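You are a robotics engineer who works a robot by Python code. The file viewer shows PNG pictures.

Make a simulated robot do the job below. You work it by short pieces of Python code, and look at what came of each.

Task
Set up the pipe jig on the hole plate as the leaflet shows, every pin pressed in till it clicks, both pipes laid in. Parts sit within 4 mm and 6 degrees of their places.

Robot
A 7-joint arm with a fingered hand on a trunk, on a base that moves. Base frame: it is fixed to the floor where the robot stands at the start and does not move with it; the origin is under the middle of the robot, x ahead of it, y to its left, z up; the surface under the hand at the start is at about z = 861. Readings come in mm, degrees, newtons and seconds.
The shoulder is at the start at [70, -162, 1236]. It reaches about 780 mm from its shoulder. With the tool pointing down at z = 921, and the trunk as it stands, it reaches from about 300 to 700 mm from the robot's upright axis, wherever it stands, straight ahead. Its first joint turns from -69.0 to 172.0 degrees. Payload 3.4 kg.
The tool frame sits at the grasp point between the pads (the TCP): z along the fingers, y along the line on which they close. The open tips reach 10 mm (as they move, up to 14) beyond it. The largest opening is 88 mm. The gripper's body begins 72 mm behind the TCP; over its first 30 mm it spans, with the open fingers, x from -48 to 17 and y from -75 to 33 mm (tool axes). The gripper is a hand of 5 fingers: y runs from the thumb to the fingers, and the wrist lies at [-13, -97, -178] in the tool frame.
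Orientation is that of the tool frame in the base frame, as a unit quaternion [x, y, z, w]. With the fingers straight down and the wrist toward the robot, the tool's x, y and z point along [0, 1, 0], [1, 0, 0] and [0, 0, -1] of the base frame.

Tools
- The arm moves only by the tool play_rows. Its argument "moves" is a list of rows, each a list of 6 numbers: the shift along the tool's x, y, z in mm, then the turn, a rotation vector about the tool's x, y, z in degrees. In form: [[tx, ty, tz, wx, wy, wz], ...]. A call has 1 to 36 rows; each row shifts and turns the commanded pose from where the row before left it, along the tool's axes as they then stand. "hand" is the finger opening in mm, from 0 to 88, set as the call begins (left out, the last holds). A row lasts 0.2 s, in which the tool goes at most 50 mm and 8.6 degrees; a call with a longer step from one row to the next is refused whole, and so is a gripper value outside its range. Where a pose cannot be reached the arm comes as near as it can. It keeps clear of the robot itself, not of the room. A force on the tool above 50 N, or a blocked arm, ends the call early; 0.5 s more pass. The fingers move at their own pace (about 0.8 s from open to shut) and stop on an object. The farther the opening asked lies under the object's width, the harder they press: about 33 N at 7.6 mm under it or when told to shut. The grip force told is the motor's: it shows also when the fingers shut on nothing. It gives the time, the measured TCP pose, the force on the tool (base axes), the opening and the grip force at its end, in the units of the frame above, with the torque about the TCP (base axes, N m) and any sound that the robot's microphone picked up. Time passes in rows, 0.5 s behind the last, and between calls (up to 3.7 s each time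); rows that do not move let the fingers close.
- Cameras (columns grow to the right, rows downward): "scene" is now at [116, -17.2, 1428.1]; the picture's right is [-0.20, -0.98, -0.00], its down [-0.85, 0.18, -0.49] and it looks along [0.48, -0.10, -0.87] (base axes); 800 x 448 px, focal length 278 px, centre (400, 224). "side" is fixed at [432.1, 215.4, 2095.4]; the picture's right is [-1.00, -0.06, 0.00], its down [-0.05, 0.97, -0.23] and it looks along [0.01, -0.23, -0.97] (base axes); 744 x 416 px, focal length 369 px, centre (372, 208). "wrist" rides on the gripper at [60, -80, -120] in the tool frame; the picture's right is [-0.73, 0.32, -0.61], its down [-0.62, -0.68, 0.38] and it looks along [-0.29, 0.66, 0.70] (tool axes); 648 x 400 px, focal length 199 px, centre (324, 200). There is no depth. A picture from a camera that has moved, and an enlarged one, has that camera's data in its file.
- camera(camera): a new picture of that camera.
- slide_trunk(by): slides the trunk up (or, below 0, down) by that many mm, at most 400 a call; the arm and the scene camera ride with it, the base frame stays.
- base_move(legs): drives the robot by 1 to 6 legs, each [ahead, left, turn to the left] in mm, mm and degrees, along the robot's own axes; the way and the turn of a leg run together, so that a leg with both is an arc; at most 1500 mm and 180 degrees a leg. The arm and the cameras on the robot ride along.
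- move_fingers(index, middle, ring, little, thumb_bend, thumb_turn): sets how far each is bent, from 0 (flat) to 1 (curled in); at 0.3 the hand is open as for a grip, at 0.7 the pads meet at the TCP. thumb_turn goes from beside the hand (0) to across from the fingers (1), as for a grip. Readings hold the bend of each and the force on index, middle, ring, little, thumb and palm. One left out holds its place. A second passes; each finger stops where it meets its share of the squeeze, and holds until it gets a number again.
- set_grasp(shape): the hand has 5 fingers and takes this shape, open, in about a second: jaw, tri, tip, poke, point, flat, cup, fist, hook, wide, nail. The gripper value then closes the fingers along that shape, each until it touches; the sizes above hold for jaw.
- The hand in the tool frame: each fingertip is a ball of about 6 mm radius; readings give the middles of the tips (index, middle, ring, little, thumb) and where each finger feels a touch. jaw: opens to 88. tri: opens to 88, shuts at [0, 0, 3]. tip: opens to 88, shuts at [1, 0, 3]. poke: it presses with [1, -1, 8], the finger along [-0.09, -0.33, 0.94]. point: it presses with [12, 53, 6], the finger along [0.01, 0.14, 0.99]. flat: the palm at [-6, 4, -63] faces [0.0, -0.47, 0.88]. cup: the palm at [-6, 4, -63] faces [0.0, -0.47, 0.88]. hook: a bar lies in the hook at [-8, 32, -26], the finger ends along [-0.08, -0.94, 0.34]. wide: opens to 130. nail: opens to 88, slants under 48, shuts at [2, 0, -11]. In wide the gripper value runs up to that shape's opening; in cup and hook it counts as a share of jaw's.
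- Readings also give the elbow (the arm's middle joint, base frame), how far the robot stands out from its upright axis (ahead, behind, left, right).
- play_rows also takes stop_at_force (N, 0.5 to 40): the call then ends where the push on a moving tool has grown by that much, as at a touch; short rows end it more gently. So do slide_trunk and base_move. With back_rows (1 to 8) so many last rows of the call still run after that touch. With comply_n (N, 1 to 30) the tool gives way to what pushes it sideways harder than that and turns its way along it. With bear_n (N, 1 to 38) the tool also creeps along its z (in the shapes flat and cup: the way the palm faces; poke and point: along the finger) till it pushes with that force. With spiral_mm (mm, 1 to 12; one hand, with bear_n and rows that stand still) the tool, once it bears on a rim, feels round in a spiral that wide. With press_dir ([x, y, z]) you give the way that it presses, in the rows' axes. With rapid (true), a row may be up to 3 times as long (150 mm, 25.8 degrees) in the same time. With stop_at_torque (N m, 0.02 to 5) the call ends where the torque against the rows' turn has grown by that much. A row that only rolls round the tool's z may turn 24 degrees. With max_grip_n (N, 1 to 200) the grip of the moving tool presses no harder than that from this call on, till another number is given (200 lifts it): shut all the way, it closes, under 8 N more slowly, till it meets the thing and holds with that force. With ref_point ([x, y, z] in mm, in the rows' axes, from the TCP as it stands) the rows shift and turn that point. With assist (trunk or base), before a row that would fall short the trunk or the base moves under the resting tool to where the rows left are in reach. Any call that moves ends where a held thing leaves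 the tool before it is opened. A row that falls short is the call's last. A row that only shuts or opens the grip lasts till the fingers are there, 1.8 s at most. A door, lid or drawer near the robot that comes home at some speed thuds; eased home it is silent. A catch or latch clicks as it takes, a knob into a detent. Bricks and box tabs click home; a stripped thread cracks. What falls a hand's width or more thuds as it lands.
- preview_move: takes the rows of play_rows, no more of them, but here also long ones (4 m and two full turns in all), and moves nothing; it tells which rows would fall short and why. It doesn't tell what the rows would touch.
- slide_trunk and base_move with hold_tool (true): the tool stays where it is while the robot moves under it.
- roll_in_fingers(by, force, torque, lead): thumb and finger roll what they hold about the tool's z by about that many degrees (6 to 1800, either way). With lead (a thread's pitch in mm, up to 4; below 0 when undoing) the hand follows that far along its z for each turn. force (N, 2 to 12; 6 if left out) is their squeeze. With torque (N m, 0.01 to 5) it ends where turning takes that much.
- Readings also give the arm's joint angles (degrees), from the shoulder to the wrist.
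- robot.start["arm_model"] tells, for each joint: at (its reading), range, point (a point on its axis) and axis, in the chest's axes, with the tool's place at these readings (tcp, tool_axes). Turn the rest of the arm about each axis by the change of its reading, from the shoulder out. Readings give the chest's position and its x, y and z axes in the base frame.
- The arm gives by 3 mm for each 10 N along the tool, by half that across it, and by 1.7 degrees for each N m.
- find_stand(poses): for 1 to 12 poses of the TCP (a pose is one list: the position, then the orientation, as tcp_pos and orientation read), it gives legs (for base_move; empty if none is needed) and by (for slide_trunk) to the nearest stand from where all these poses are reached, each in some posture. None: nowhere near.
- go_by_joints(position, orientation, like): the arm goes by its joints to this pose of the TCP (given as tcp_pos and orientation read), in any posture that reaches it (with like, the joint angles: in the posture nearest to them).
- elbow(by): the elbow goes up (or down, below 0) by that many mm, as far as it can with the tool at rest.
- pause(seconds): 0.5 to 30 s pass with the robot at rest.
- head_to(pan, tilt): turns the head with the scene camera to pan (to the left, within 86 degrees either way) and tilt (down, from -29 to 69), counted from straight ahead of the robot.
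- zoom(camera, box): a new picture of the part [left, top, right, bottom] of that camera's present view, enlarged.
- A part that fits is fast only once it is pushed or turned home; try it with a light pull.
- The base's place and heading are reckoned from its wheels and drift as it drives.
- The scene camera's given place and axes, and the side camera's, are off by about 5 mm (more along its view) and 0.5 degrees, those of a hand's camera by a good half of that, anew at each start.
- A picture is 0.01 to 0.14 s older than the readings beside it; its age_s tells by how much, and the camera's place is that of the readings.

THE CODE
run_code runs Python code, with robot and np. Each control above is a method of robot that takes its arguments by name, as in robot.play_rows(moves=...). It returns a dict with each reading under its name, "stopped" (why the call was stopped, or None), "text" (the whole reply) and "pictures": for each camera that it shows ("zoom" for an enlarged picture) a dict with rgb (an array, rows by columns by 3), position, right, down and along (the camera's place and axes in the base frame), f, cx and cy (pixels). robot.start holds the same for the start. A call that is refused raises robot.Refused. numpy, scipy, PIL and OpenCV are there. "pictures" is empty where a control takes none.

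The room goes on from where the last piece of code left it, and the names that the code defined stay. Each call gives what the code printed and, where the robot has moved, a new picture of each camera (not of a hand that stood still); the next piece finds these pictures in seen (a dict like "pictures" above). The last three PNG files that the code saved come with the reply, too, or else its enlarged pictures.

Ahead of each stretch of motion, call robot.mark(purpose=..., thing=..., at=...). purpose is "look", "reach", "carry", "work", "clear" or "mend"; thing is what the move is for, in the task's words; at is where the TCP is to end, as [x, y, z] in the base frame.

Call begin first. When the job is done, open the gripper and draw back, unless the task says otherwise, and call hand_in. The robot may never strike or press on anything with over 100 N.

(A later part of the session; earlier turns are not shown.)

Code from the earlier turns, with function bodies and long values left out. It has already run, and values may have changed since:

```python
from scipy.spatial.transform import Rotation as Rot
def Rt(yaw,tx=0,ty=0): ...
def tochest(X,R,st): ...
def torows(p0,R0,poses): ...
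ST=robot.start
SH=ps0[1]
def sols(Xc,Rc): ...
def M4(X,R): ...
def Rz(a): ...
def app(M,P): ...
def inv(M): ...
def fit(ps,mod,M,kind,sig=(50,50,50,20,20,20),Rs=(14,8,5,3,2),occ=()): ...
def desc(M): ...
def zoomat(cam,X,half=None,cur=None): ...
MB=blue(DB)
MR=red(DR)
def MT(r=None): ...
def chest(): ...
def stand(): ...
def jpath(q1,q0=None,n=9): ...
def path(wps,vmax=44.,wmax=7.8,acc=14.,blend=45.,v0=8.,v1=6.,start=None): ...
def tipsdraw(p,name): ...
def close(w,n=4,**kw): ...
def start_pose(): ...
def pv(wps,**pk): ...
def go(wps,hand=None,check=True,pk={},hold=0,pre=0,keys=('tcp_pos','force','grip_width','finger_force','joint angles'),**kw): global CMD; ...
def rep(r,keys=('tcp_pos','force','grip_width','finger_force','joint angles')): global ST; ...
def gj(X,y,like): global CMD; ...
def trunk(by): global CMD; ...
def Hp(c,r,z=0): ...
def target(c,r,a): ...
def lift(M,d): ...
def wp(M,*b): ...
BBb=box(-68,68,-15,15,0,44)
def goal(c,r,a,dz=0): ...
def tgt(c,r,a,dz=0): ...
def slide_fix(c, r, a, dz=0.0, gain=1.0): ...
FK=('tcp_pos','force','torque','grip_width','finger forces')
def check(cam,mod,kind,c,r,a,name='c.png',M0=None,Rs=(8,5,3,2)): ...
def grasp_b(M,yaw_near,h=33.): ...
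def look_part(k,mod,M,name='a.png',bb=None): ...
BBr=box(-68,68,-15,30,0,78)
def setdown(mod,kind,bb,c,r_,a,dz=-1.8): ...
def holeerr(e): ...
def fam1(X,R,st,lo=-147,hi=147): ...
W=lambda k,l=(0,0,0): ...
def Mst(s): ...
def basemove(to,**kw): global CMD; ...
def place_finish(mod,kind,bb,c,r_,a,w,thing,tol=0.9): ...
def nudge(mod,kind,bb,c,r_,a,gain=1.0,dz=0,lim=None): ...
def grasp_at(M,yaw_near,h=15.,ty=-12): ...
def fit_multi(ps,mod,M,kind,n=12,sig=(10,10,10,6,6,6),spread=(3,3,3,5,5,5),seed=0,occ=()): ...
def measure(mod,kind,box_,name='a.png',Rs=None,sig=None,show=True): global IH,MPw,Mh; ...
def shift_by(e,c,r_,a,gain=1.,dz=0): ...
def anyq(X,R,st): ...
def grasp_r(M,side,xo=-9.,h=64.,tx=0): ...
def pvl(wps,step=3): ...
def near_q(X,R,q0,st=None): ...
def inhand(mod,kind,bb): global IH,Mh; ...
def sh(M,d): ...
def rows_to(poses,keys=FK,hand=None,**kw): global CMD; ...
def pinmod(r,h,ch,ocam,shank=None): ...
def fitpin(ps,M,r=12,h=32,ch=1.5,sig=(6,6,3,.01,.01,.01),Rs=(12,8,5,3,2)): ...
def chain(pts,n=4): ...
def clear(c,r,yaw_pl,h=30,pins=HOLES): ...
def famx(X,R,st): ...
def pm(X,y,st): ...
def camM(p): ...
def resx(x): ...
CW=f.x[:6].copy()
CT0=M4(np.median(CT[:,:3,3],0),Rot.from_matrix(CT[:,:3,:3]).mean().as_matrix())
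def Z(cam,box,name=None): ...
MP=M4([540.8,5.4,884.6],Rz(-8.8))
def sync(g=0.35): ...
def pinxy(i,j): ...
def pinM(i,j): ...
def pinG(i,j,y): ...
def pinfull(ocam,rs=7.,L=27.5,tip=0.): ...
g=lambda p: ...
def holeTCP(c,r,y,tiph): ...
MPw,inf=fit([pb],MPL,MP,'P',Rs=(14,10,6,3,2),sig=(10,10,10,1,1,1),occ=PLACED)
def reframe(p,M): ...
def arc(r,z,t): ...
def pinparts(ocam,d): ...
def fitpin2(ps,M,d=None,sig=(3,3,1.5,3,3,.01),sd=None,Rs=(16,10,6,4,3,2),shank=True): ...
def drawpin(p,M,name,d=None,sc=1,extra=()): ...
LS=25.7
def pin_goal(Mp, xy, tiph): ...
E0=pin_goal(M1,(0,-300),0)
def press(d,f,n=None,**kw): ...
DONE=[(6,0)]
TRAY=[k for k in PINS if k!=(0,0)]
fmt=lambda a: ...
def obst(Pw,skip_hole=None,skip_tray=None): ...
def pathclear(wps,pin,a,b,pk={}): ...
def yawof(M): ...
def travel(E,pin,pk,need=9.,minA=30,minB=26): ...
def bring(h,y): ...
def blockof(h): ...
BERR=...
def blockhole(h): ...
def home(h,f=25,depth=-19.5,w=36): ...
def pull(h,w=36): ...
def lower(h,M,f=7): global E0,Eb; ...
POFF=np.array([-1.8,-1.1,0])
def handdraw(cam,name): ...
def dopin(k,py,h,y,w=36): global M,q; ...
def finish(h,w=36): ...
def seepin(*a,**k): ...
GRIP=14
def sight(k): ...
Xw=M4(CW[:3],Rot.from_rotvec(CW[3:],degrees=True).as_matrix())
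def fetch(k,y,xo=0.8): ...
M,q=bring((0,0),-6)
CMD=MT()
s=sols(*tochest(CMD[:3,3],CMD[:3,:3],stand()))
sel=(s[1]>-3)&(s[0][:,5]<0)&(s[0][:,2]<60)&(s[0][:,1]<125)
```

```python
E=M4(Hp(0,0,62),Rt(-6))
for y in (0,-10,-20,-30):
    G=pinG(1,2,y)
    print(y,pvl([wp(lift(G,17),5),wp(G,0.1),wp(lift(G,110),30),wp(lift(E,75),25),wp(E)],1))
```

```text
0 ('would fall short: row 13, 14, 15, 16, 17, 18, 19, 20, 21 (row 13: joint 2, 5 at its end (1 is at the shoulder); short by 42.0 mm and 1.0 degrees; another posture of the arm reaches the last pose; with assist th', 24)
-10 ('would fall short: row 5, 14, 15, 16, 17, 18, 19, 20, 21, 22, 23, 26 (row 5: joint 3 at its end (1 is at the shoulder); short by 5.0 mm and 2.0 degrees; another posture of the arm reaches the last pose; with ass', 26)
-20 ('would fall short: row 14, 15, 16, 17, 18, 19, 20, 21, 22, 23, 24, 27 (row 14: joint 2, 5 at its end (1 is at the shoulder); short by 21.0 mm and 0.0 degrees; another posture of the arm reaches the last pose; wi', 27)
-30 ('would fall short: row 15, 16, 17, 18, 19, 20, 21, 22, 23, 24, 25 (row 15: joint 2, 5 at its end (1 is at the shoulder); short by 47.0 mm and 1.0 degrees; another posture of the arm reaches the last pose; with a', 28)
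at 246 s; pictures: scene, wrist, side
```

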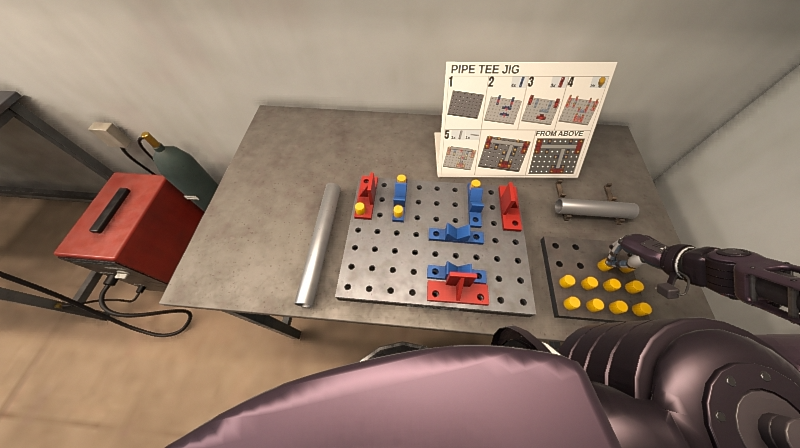

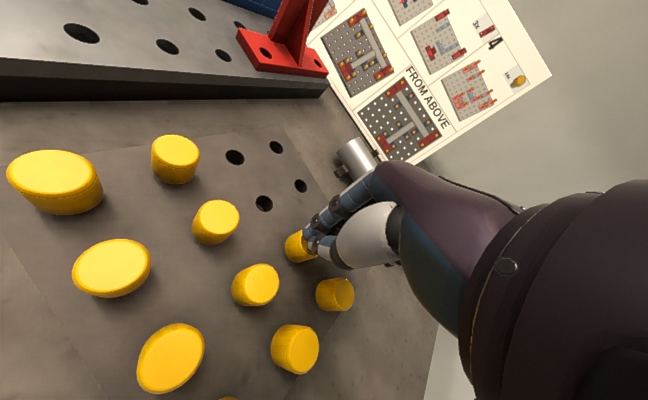

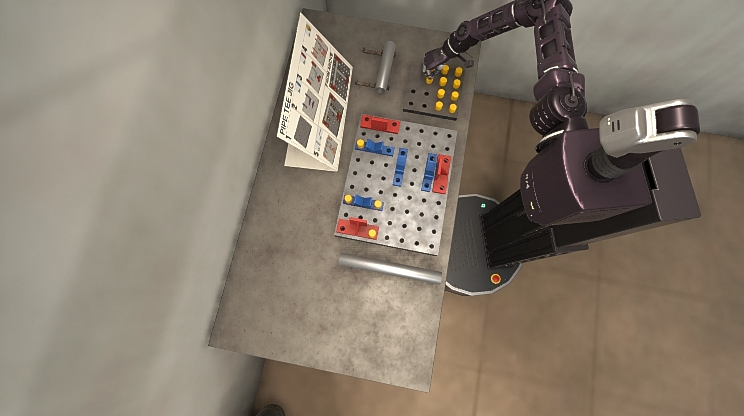

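```python
L=lift(CMD,60);q0=near_q(L[:3,3],L[:3,:3],ST['joint angles']);print(q0, pvl([wp(L)],1))
for y in (15,35):
  Hh=lift(pinG(1,2,y),70);q1=near_q(Hh[:3,3],Hh[:3,:3],[-45,62,28,88,105,-50,-70]);print(q1);jpath(q1,q0,n=7)
```

```text
[  77.89  109.66 -120.91   89.97  146.74  -22.65  -73.46] ('every row is in reach', 5)
[-59.93  56.72  46.65  88.18 102.52 -44.34 -49.35]
[ 253. -562.  972.] [-0.  0. -1.] elbow [ -18. -520. 1323.] self 191
[ 327. -527. 1002.] [ 0.02 -0.07 -1.  ] elbow [  39. -522. 1337.] self 197
[ 376. -460.  995.] [ 0.03 -0.03 -1.  ] elbow [  82. -517. 1314.] self 198
[ 391. -405.  975.] [ 0.03  0.07 -1.  ] elbow [  94. -510. 1271.] self 196
[ 379. -397.  956.] [ 0.03  0.15 -0.99] elbow [  69. -505. 1229.] self 191
[ 337. -454.  945.] [ 0.04  0.14 -0.99] elbow [  11. -502. 1209.] self 183
[ 254. -563.  964.] [-0.  0. -1.] elbow [ -62. -497. 1227.] self 173
[-55.7   62.24  42.5   77.57 116.16 -56.65 -76.38]
[ 253. -562.  972.] [-0.  0. -1.] elbow [ -18. -520. 1323.] self 191
[ 320. -541. 1005.] [ 0.02 -0.09 -1.  ] elbow [  34. -522. 1339.] self 196
[ 368. -490. 1005.] [ 0.04 -0.07 -1.  ] elbow [  77. -518. 1322.] self 198
[ 386. -444.  987.] [ 0.05  0.   -1.  ] elbow [  93. -513. 1286.] self 197
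[ 374. -435.  966.] [ 0.04  0.07 -1.  ] elbow [  77. -509. 1247.] self 193
[ 332. -477.  952.] [ 0.03  0.09 -1.  ] elbow [  32. -507. 1224.] self 188
[ 254. -564.  964.] [-0.  0. -1.] elbow [ -31. -505. 1232.] self 181
at 246 s; pictures: scene, wrist, side
```

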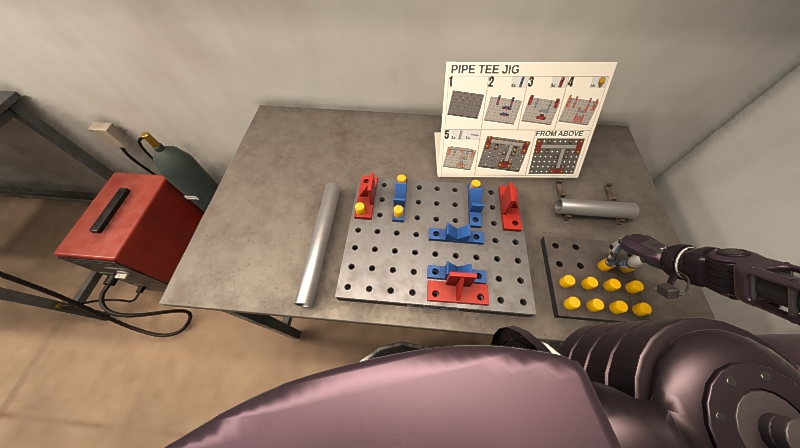

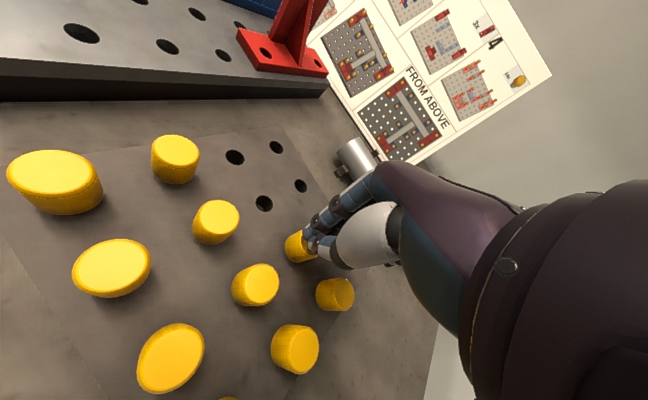

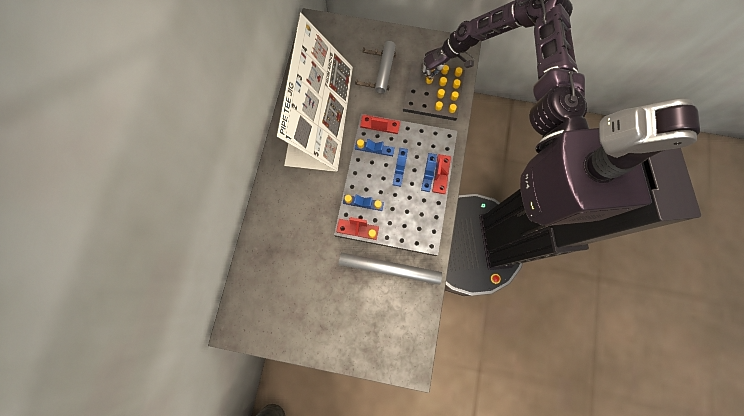

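```python
L=lift(pinG(1,2,0),110);q0=near_q(L[:3,3],L[:3,:3],[80,110,-125,95,140,-20,-50]);print(q0)
for X,y in (([480,-130,1030],-6),([530,-10,1030],-6)):
  X=np.array(X,float);s=sols(*tochest(X,Rt(y),stand()));sel=(s[1]>8)&(s[0][:,2]<-30)&(s[0][:,5]<0);print(s[0][sel][::3].round(0))
  q1=near_q(X,Rt(y),[85,40,-110,90,50,-55,70]);print(q1);jpath(q1,q0,n=8)
```

```text
[  65.71  113.96 -108.45   99.93  120.6   -13.09  -33.46]
[[ 106.   31. -137.  107.   46.  -54.  113.]
 [  96.   38. -121.  107.   44.  -64.  102.]
 [  82.   43. -102.  107.   40.  -72.   92.]]
[ 76.97  43.19 -95.47 107.21  38.7  -75.03  88.27]
[ 254. -563. 1004.] [ 0.  0. -1.] elbow [ -32. -516. 1354.] self 187
[ 293. -487.  982.] [-0.13  0.13 -0.98] elbow [  17. -523. 1331.] self 195
[ 321. -420.  969.] [-0.27  0.16 -0.95] elbow [  69. -519. 1311.] self 198
[ 346. -363.  962.] [-0.37  0.12 -0.92] elbow [ 119. -506. 1294.] self 195
[ 375. -311.  962.] [-0.39  0.05 -0.92] elbow [ 168. -484. 1280.] self 187
[ 410. -257.  972.] [-0.34 -0.01 -0.94] elbow [ 212. -453. 1270.] self 174
[ 447. -198.  993.] [-0.2  -0.04 -0.98] elbow [ 251. -414. 1265.] self 156
[ 480. -129. 1030.] [ 0.  0. -1.] elbow [ 284. -369. 1263.] self 136
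[[ 102.    8. -136.   81.   65.  -49.  106.]
 [  95.   13. -123.   81.   58.  -59.  100.]
 [  87.   17. -109.   81.   50.  -67.   93.]]
[ 77.8   19.16 -93.83  81.39  42.19 -74.75  85.54]
[ 254. -563. 1004.] [ 0.  0. -1.] elbow [ -32. -516. 1354.] self 187
[ 312. -491.  976.] [-0.13  0.12 -0.99] elbow [  35. -523. 1324.] self 197
[ 359. -419.  958.] [-0.26  0.14 -0.96] elbow [ 103. -512. 1298.] self 197
[ 403. -348.  948.] [-0.34  0.1  -0.93] elbow [ 167. -483. 1277.] self 187
[ 444. -274.  949.] [-0.36  0.03 -0.93] elbow [ 225. -440. 1262.] self 168
[ 483. -194.  962.] [-0.31 -0.02 -0.95] elbow [ 272. -384. 1254.] self 142
[ 514. -105.  988.] [-0.19 -0.04 -0.98] elbow [ 306. -318. 1251.] self 115
[ 530.   -9. 1030.] [ 0.  0. -1.] elbow [ 323. -247. 1255.] self 86
at 246 s; pictures: none, as the robot has not moved
```

```python
def fell(r): return any(k.startswith('out of reach') for k in r)
def rows_to(poses,keys=FK,hand=None,check=False,**kw):
    global CMD
    rows=torows(*start_pose(),[(M[:3,3],M[:3,:3]) for M in poses])
    if check:
        t=robot.preview_move(moves=rows)['text']
        if not t.startswith('every row'): raise RuntimeError(t[:250])
    if hand is not None: kw['hand']=float(hand)
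    r=rep(robot.play_rows(moves=rows,**kw),keys);CMD=poses[-1].copy() if r['stopped'] is None and not fell(r) else MT()
    if fell(r): raise RuntimeError('fell short')
    return r
def grip_pin(k,xo=0.8):
    loc,i2=sight(k);print('   pin in tool',loc,i2)
    ok=i2[1]>35 and np.linalg.norm(loc[:2])<6
    d=np.array([loc[0]-xo,loc[1]-0.5,loc[2]-16.0]) if ok else np.array([0,0,CMD[2,3]-pinG(*k,0)[2,3]])
    G=CMD@M4(d,np.eye(3));z=d[2];r=rows_to([lift(G,z*0.65),lift(G,z*0.3),lift(G,z*0.1),G],keys=('tcp_pos','force','joint angles'),check=True)
    assert r['stopped'] is None and abs(r['force'][2])<4
    r=rep(robot.play_rows(moves=[[0.]*6]*2,hand=0.,max_grip_n=GRIP),('grip_width','finger forces','fingertips','force'))
    assert r['grip_width']>8 and r['finger_force']>8
    TRAY.remove(k)
G=pinG(1,2,0);robot.mark(purpose='mend',thing='pin',at=G[:3,3].tolist())
rows_to([lift(pinG(1,2,10),21),lift(pinG(1,2,4),22),lift(G,21),lift(G,20)],hand=37,check=True)
grip_pin((1,2))
```

```text
t=247.5 stop=None yaw=0.3 tcp_pos=[252.1, -563.8, 916.7] force=[0.1, -0.3, 0.3] torque=[0.01, 0.01, 0.03] grip_width=35.0 finger forces=[0.1, 0.1, 0.0, 0.1, 0.0, 0.0] 
   pin in tool [ 2.03  1.23 34.86] (112, 110)
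t=249.8 stop=None yaw=0.2 tcp_pos=[252.5, -564.2, 897.8] force=[-0.2, 0.9, -0.1] joint angles=[134.5, 131.7, -144.3, 85.9, 81.2, -38.4, -31.4] 
t=251.1 stop=None yaw=0.2 grip_width=20.0 finger forces=[4.4, 3.6, 0.0, 0.0, 8.0, 0.0] fingertips=[[7.6, 15.1, 2.9], [-8.5, 14.8, 2.9], [-21.1, -5.6, -49.1], [-30.2, -7.0, -54.1], [0.1, -16.0, 1.7]] force=[0.9, -0.3, -0.3] {'mean force': [0.26, 0.14, 0.41], 'touch': [[6.1, 12.0, 3.6], [-6.0, 10.8, 2.7], None, None, [-0.4, -10.6, 1.9]]}
at 251 s; pictures: scene, wrist, side, b.png
```

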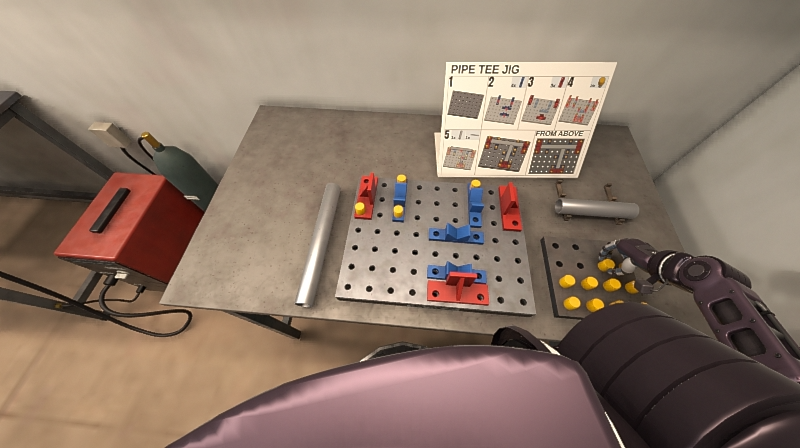

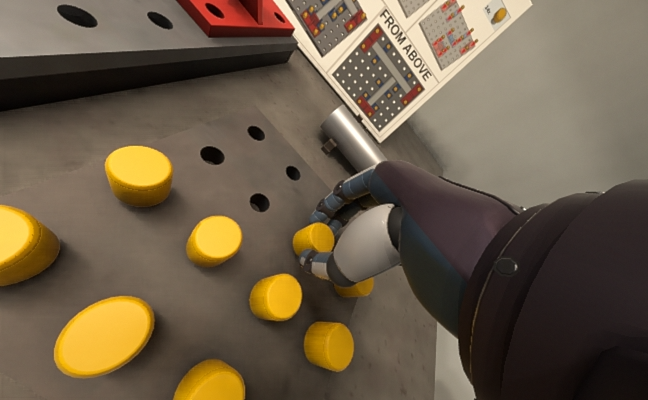

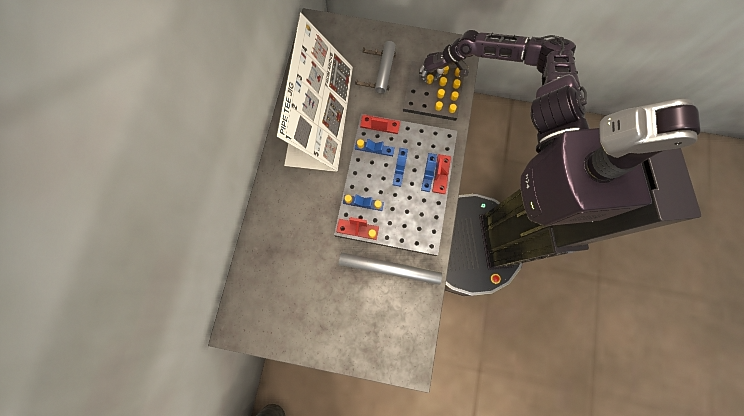

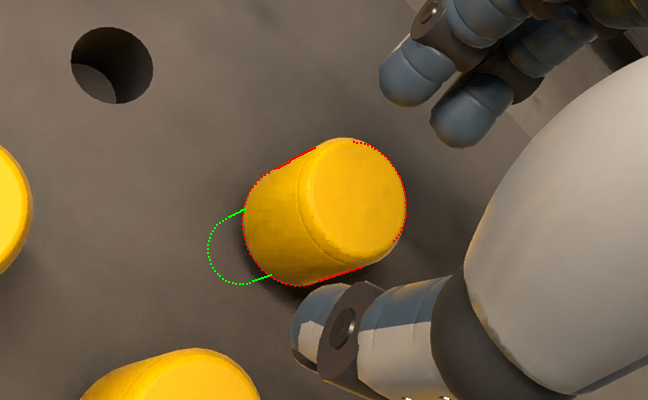

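```python
E=M4(Hp(0,0,19+LS+16),Rt(-6))
for w in ([wp(lift(CMD,125),40),wp(lift(E,80),25),wp(E)],[wp(lift(CMD,110),40),([450,-330,1025],20,150),wp(lift(E,80),25),wp(E)],[wp(lift(CMD,110),40),([400,-330,1025],45,150),wp(lift(E,80),25),wp(E)]):
    print(pvl(w,2),pathclear(w,True,0,0))
L=M4(CMD[:3,3]+[50,70,165],Rt(5));print(pvl([wp(lift(CMD,90),40),wp(L)],1))
q0=near_q(L[:3,3],L[:3,:3],[110,130,-130,110,70,-30,0]);print(q0)
X=np.array([500,-90,1065.]);q1=near_q(X,Rt(20),[90,40,-110,100,60,-60,60]);print(q1);jpath(q1,q0,n=8)
```

```text
('every row is in reach', 23) (np.float64(20.820192093802213), 23)
('every row is in reach', 23) (np.float64(15.499250334699884), 23)
('every row is in reach', 22) (np.float64(20.499231470088333), 22)
('every row is in reach', 9)
[ 103.24  117.14 -113.94  113.07   79.13  -44.3     1.02]
[  87.44   41.51 -102.05  101.46   52.11  -55.2    62.53]
[ 304. -492. 1060.] [ 0.  0. -1.] elbow [ -50. -512. 1283.] self 183
[ 350. -468. 1070.] [-0.03 -0.04 -1.  ] elbow [   6. -522. 1299.] self 193
[ 395. -431. 1076.] [-0.05 -0.07 -1.  ] elbow [  63. -520. 1310.] self 198
[ 435. -383. 1078.] [-0.05 -0.09 -0.99] elbow [ 119. -507. 1318.] self 196
[ 468. -323. 1077.] [-0.04 -0.09 -0.99] elbow [ 172. -484. 1321.] self 188
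[ 492. -252. 1074.] [-0.02 -0.08 -1.  ] elbow [ 221. -451. 1319.] self 173
[ 503. -174. 1070.] [-0.01 -0.05 -1.  ] elbow [ 262. -409. 1313.] self 155
[ 500.  -89. 1065.] [-0.  0. -1.] elbow [ 294. -361. 1304.] self 134
at 251 s; pictures: scene, wrist, side
```

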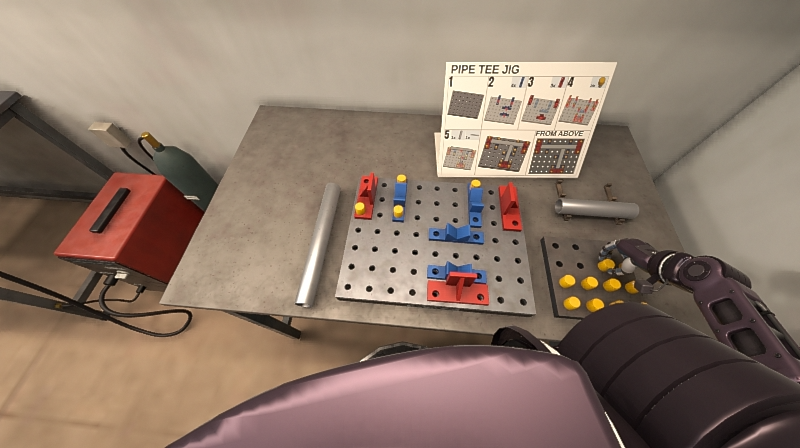

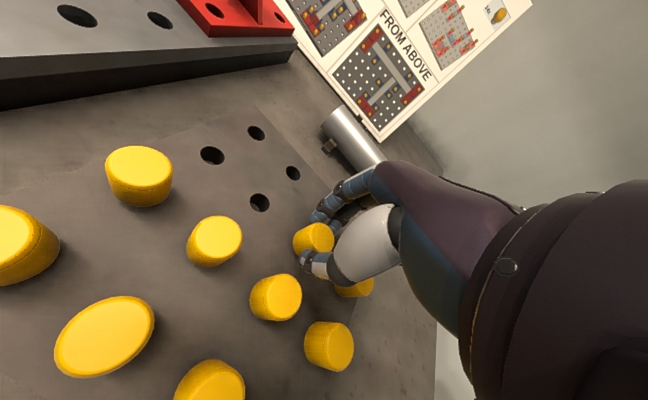

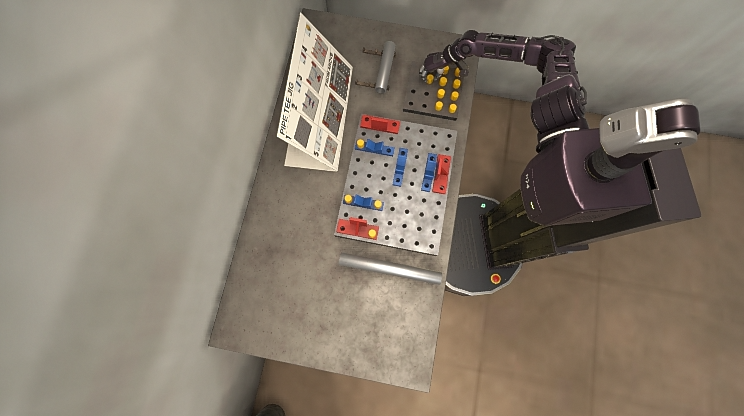

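```python
def travel(E,pin,pk,need=9.,minA=30,minB=26,extra=0,then=None):
    c=CMD;cands=[]
    for hA in (minA,minA+15,minA+30,minA+50,minA+70,minA+90):
        for hB in (minB,minB+15,minB+30,minB+50,minB+70,minB+95):
            cands.append((hA+hB+0.1*abs(c[2,3]+hA-E[2,3]-hB),hA,hB))
    mid=(c[:3,3]+E[:3,3])/2;out=mid[:2]-app(chest(),SH)[:2];out=np.r_[out/np.linalg.norm(out),0];ym=yawof(c)+((yawof(E)-yawof(c)+180)%360-180)/2
    last=None
    for bow,dy in ((0,0),(50,0),(30,25),(30,-25),(100,0)):
        for _,hA,hB in sorted(cands):
            a=lift(c,hA);b=lift(E,hB)
            w=[wp(a,min(hA-minA+12,40))]+([((a[:3,3]+b[:3,3])/2+out*bow,ym+dy,200)] if bow else [])+[wp(b,min(hB-minB+12,40)),wp(E)]
            cl,n=pathclear(w,pin,None,None,pk)
            if cl>=need and n<=32:
                ps=path(w,**pk)+[wp(lift(E,-extra*t)) for t in (0.33,0.66,1)]
                t=robot.preview_move(moves=torows(*start_pose(),ps))['text']
                if t.startswith('every row'): print('   way',hA,hB,'bow',bow,dy,'clear',round(cl),'rows',n);return w
                last=t[:250];break
    raise RuntimeError('no way: '+str(last))
def fetch(k,y):
    G=pinG(*k,y);robot.mark(purpose='reach',thing='pin',at=G[:3,3].tolist())
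    pk=dict(vmax=44,acc=12,v0=8,v1=6);w=travel(lift(G,22),False,pk,minB=12,extra=26)
    r=go(w,hand=37,check=False,pk=pk);sync()
    assert r['stopped'] is None and not fell(r) and abs(r['force'][2])<4
    grip_pin(k)
def bring(h,y):
    E=M4(Hp(*h,19+LS+16.5),Rt(y));robot.mark(purpose='carry',thing='pin',at=Hp(*h,29).tolist())
    pk=dict(vmax=42,acc=11,v0=6,v1=3);w=travel(E,True,pk,minA=42,minB=18,extra=42)
    r=go(w,check=False,pk=pk);sync()
    assert r['stopped'] is None and not fell(r)
    M,q=seepin();print('   in hand',desc(inv(MT())@MPw@M));return M,q
M,q=bring((0,0),-6)
```

```text
way 57 68 bow 0 0 clear 9 rows 23
t=257.3 stop=None yaw=-5.8 tcp_pos=[539.3, 5.9, 945.0] force=[-0.6, -0.2, -1.7] grip_width=18.0 finger_force=14.1 joint angles=[77.6, 10.1, -112.0, 66.1, 45.8, -58.6, 93.6] 
   rows 23 err [-1.5  0.5 -0.8] [-0.23  0.26  0.25]
plate [538.83   6.22 883.02  -8.78] 76 | pin head [ 0.33 -0.02 45.06] tip [ 1.   -0.45 19.37] tilt [-1.5  1. ] [(75, 70), (54, 54)]
   with scene: tip [ 1.72 -0.99 17.56] tilt [-0.5  0.6] 76 [(76, 65), (54, 54), (38, 38), (56, 56)]
   in hand [ -0.45   1.04  18.72  -0.07  -0.37 179.32]
at 257 s; pictures: scene, wrist, side, a.png
```

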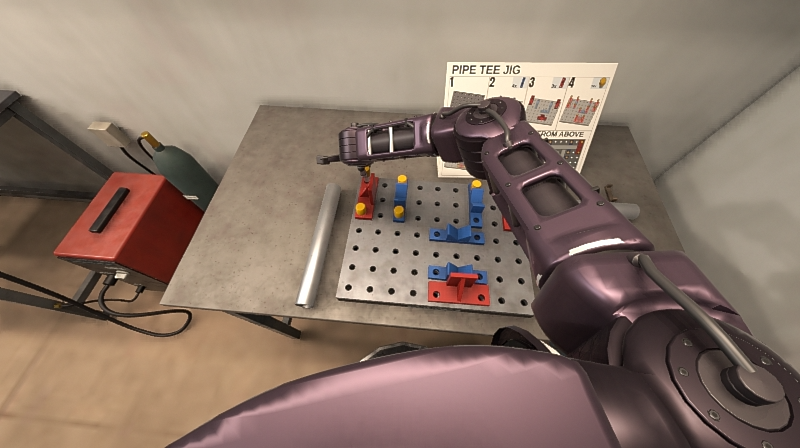

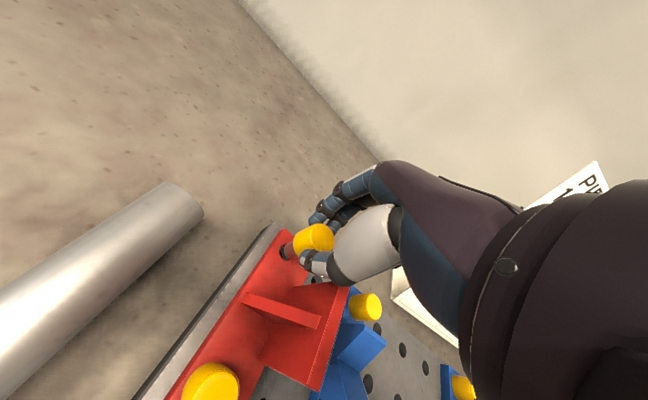

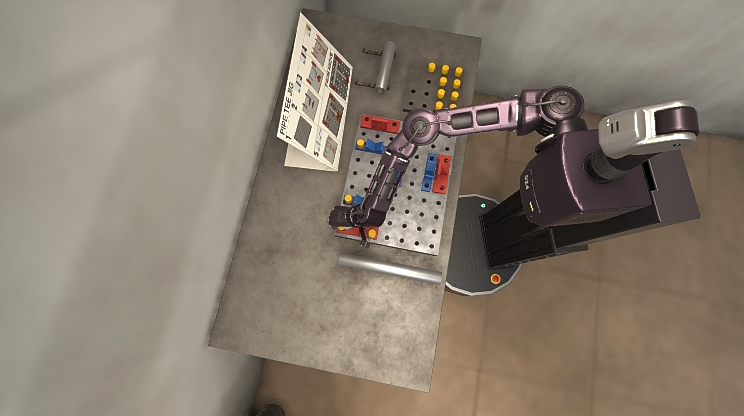

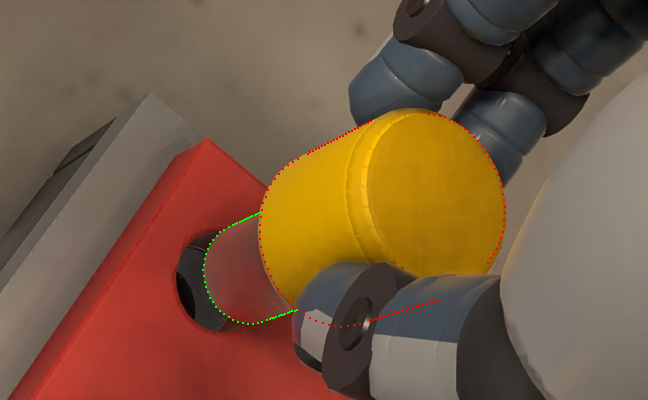

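```python
def onblock(h,M):
    k,c,r,a,s=blockof(h);e=BERR[c,r];Bp=tgt(c,r,a)@M4([e[0],e[1],0],Rz(e[2]));mod=MB if k=='B' else MR
    pb=reframe(zoomat('wrist',app(MP@Bp,BBr if k=='R' else BBb)),MPw);pw=reframe(Z('wrist',[250,205,358,272]),MPw)
    B2,inf=fit([pb,pw],mod,Bp,k,sig=(4,4,3,.4,.4,.6),Rs=(12,8,5,3,2))
    Mb=Bp@inv(B2)@M;print('   by the block: tip',app(Mb,[0,0,-LS]),inf['n'],inf['inl'],inf['med'],'block seen at',desc(inv(Bp)@B2));return Mb
M1,q=seepin(scene=False,name=None);Mb=onblock((0,0),M1)
```

```text
plate [538.86   6.28 883.1   -8.78] 73 | pin head [ 0.3  -0.09 44.99] tip [ 0.98 -0.52 19.3 ] tilt [-1.5  1. ] [(75, 69), (54, 54)]
   by the block: tip [ 0.75 -0.95 19.18] 366 315 0.27 block seen at [-0.26 -0.3   0.01  0.07  0.13  0.18]
at 257 s; pictures: 614_zoom.png, 616_zoom.png, 617_zoom.png
```

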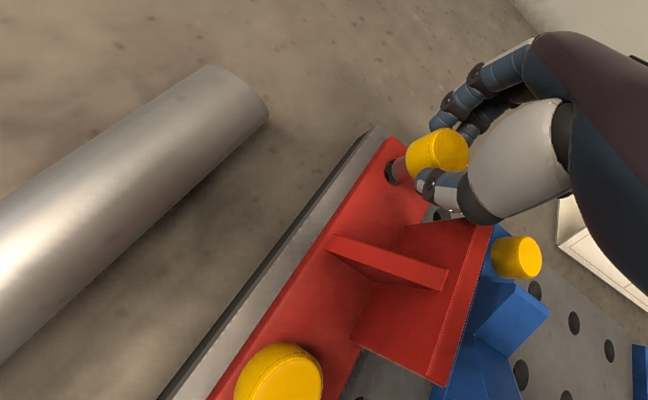

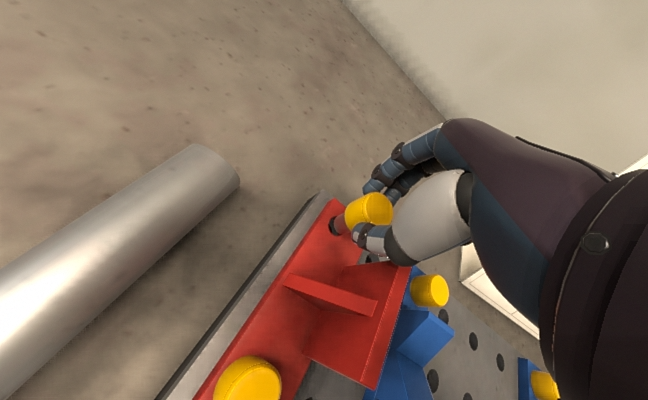

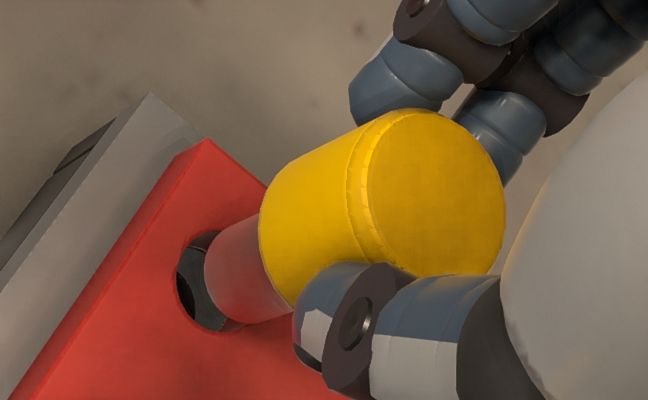

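```python
import inspect
print(GRIP, DONE, TRAY)
print(desc(M1),desc(Mb),desc(M))
```

```text
14 [(6, 0), (2, 0), (2, 2), (0, 2)] [(1, 3), (2, 0), (2, 1), (2, 2), (2, 3), (3, 0), (3, 1), (3, 2), (3, 3)]
[ 0.3  -0.09 44.99 93.09  1.05 -1.44] [ 0.14 -0.59 44.87 93.02  0.87 -1.32] [ 1.51 -0.7  43.26 93.09  0.65 -0.45]
at 257 s; pictures: none, as the robot has not moved
```

```python
def home(h,f=25,depth=-19.5,w=36):
    z0=CMD[2,3]-E0[2,3];r=press(z0-depth,f,n=int(np.ceil((z0-depth)/2.6)),max_grip_n=22)
    snap='snap' in str(r.get('heard',''))
    print('   snap',snap,'tip',round(ST['tcp_pos'][2]-E0[2,3],1))
    if snap: return pull(h,w)
    return False
M=Mb
print(finish((0,0)))
```

```text
t=259.1 stop=None yaw=-6.2 tcp_pos=[538.8, 6.2, 925.7] force=[-0.2, -0.8, 1.6] torque=[0.0, -0.01, -0.02] grip_width=17.7 finger forces=[7.5, 5.9, 0.1, 0.0, 12.9, 0.0] 
   tip height by reading -0.7
t=260.9 stop=None yaw=-6.2 tcp_pos=[538.6, 6.3, 913.6] force=[-0.5, -1.0, 11.7] torque=[-0.06, -0.04, 0.03] grip_width=17.6 finger forces=[11.9, 13.1, 0.0, 0.1, 21.9, 0.1] fingertips=[[5.8, 14.3, 3.3], [-6.4, 15.2, 2.9], [-20.8, -3.6, -54.8], [-31.4, -4.3, -58.7], [0.3, -15.1, 2.3]] {'touch': [[4.8, 10.3, 2.6], [-3.9, 11.8, 6.1], None, None, [-0.3, -12.0, 1.9]], 'heard': 'snap'}
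   snap True tip -12.8
t=261.9 stop=None yaw=-6.2 tcp_pos=[540.0, 6.1, 914.8] force=[-0.6, 1.1, -8.9] 
t=264.2 stop=None yaw=-6.0 grip_width=37.0 force=[-0.1, -0.7, -0.5] {'mean force': [0.04, 0.23, -0.79]}
scene rel [-0.33  0.07  0.04] 243 0.25 323 283 0.28
True
at 264 s; pictures: scene, wrist, side, 623_zoom.png
```

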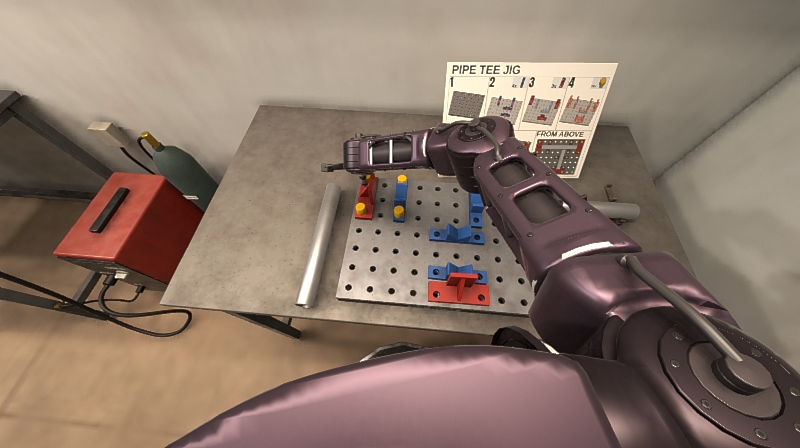

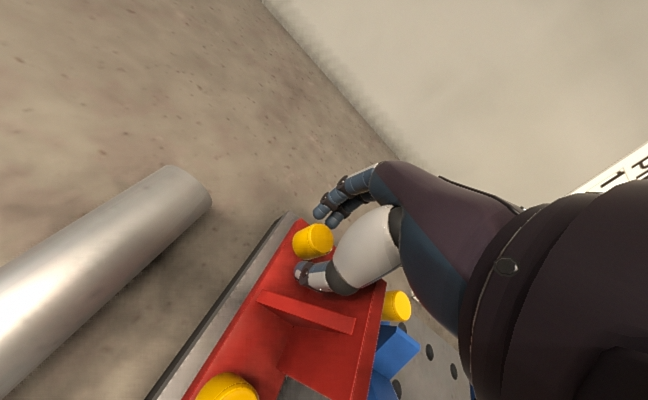

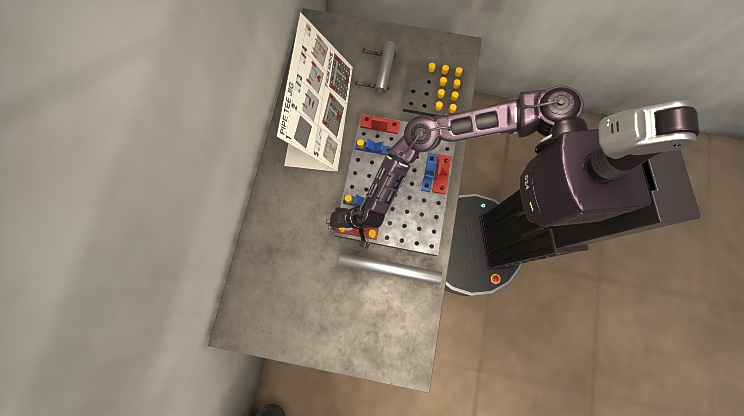

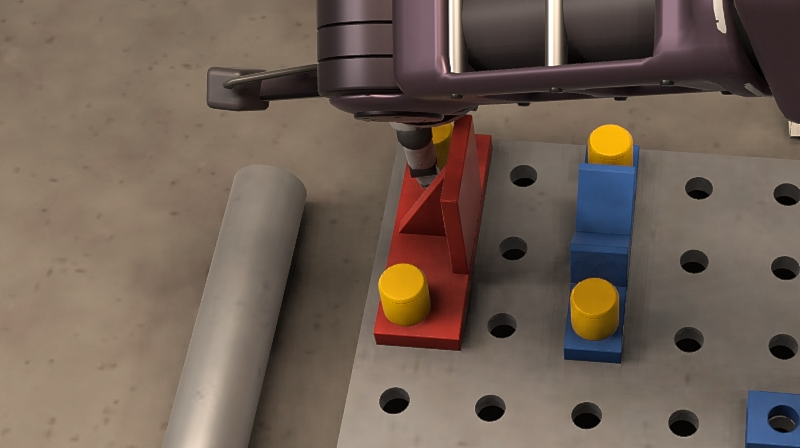

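```python
st=stand();print(st)
for k in TRAY: print(k,pinG(*k,0)[:3,3].round(0),[round(pm(pinG(*k,0)[:3,3],y,st)) for y in (-30,-15,0,15,25,35,50,70,90)])
for h in [(8,0),(6,2),(8,2)]:
    ys=list(range(-75,110,15))
    print(h,[(y,round(pm(Hp(*h,29),y,st)),round(clear(*h,y+8.8,pins=DONE+[(8,0),(6,2)]))) for y in ys])
```

```text
(np.float64(-67.1), np.float64(-62.3), np.float64(7.857032002435345), np.float64(1320.9))
(1, 3) [ 246. -613.  894.] [24, 24, 22, 22, 19, 17, 4, -99, -99]
(2, 0) [ 219. -458.  894.] [13, 17, 18, 17, 16, 15, 12, 10, 23]
(2, 1) [ 212. -507.  894.] [17, 19, 18, 17, 16, 13, 13, 9, 17]
(2, 2) [ 204. -556.  894.] [19, 20, 19, 16, 14, 17, 17, 10, 8]
(2, 3) [ 197. -606.  894.] [22, 22, 21, 23, 21, 20, 13, -3, -99]
(3, 0) [ 170. -450.  894.] [9, 13, 15, 14, 13, 11, 8, 9, 12]
(3, 1) [ 162. -499.  894.] [16, 17, 16, 14, 11, 9, 7, 5, 9]
(3, 2) [ 155. -549.  894.] [17, 17, 15, 12, 10, 8, 9, 7, 4]
(3, 3) [ 147. -598.  894.] [20, 17, 16, 16, 15, 15, 14, 6, -1]
(8, 0) [(-75, 13, 1), (-60, 13, -6), (-45, 19, -10), (-30, 28, -5), (-15, 38, 1), (0, 47, 7), (15, 51, 11), (30, 50, 18), (45, 39, 23), (60, 27, 16), (75, 7, 8), (90, -99, 1), (105, -99, -7)]
(6, 2) [(-75, 2, 1), (-60, 3, -6), (-45, 5, -8), (-30, 8, -8), (-15, 17, -8), (0, 21, -8), (15, 24, -8), (30, 29, -8), (45, 34, -5), (60, 41, 2), (75, 40, 8), (90, 30, 9), (105, 23, 7)]
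(8, 2) [(-75, 7, 15), (-60, 8, 18), (-45, 10, 11), (-30, 19, 9), (-15, 24, 4), (0, 27, 0), (15, 32, -7), (30, 38, -7), (45, 44, -9), (60, 40, -7), (75, 29, -8), (90, 22, -8), (105, 14, -9)]
at 264 s; pictures: none, as the robot has not moved
```

```python
fetch((1,3),15)
M,q=bring((8,0),35)
M1=M.copy()
Mb=onblock((8,0),M)
```

```text
way 80 62 bow 0 0 clear 12 rows 23
t=269.4 stop=None yaw=15.0 tcp_pos=[245.0, -614.1, 918.2] force=[0.8, -0.2, -0.9] grip_width=37.0 finger_force=0.0 joint angles=[132.1, 120.3, -146.1, 66.8, 115.8, -46.2, -70.2] 
   rows 23 err [-0.9 -0.7  1.7] [ 0.    0.   -0.05]
   pin in tool [ 1.51  2.04 36.49] (112, 110)
t=271.2 stop=None yaw=15.0 tcp_pos=[247.1, -613.4, 898.5] force=[0.1, 0.2, 0.3] joint angles=[142.3, 124.5, -147.3, 62.4, 107.2, -50.6, -70.9] 
t=272.7 stop=None yaw=15.0 grip_width=17.6 finger forces=[4.9, 3.3, 0.1, 0.1, 8.5, 0.0] fingertips=[[6.6, 14.9, 3.6], [-7.3, 13.1, 2.9], [-21.3, -6.4, -48.7], [-29.7, -5.4, -54.1], [0.1, -17.0, 2.2]] force=[0.1, 0.6, 0.8] {'mean force': [0.26, 0.16, 0.29], 'touch': [[5.0, 11.0, 3.4], [-5.4, 9.9, 3.0], None, None, [1.4, -13.6, 1.6]]}
Traceback (most recent call last):
  File "code120", line 2, in <module>
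    M,q=bring((8,0),35)
        ~~~~~^^^^^^^^^^
  File "code113", line 28, in bring
    pk=dict(vmax=42,acc=11,v0=6,v1=3);w=travel(E,True,pk,minA=42,minB=18,extra=42)
                                        ~~~~~~^^^^^^^^^^^^^^^^^^^^^^^^^^^^^^^^^^^^
  File "code113", line 19, in travel
    raise RuntimeError('no way: '+str(last))
RuntimeError: no way: would fall short: row 6, 7, 8, 9, 10, 11, 12, 13, 14, 16, 17, 18 (row 6: joint 1, 3 at its end (1 is at the shoulder); short by 22.0 mm and 1.0 degrees; another posture of the arm reaches the last pose; with assist the robot looks for a place from wh
at 273 s; pictures: scene, wrist, side, b.png
```

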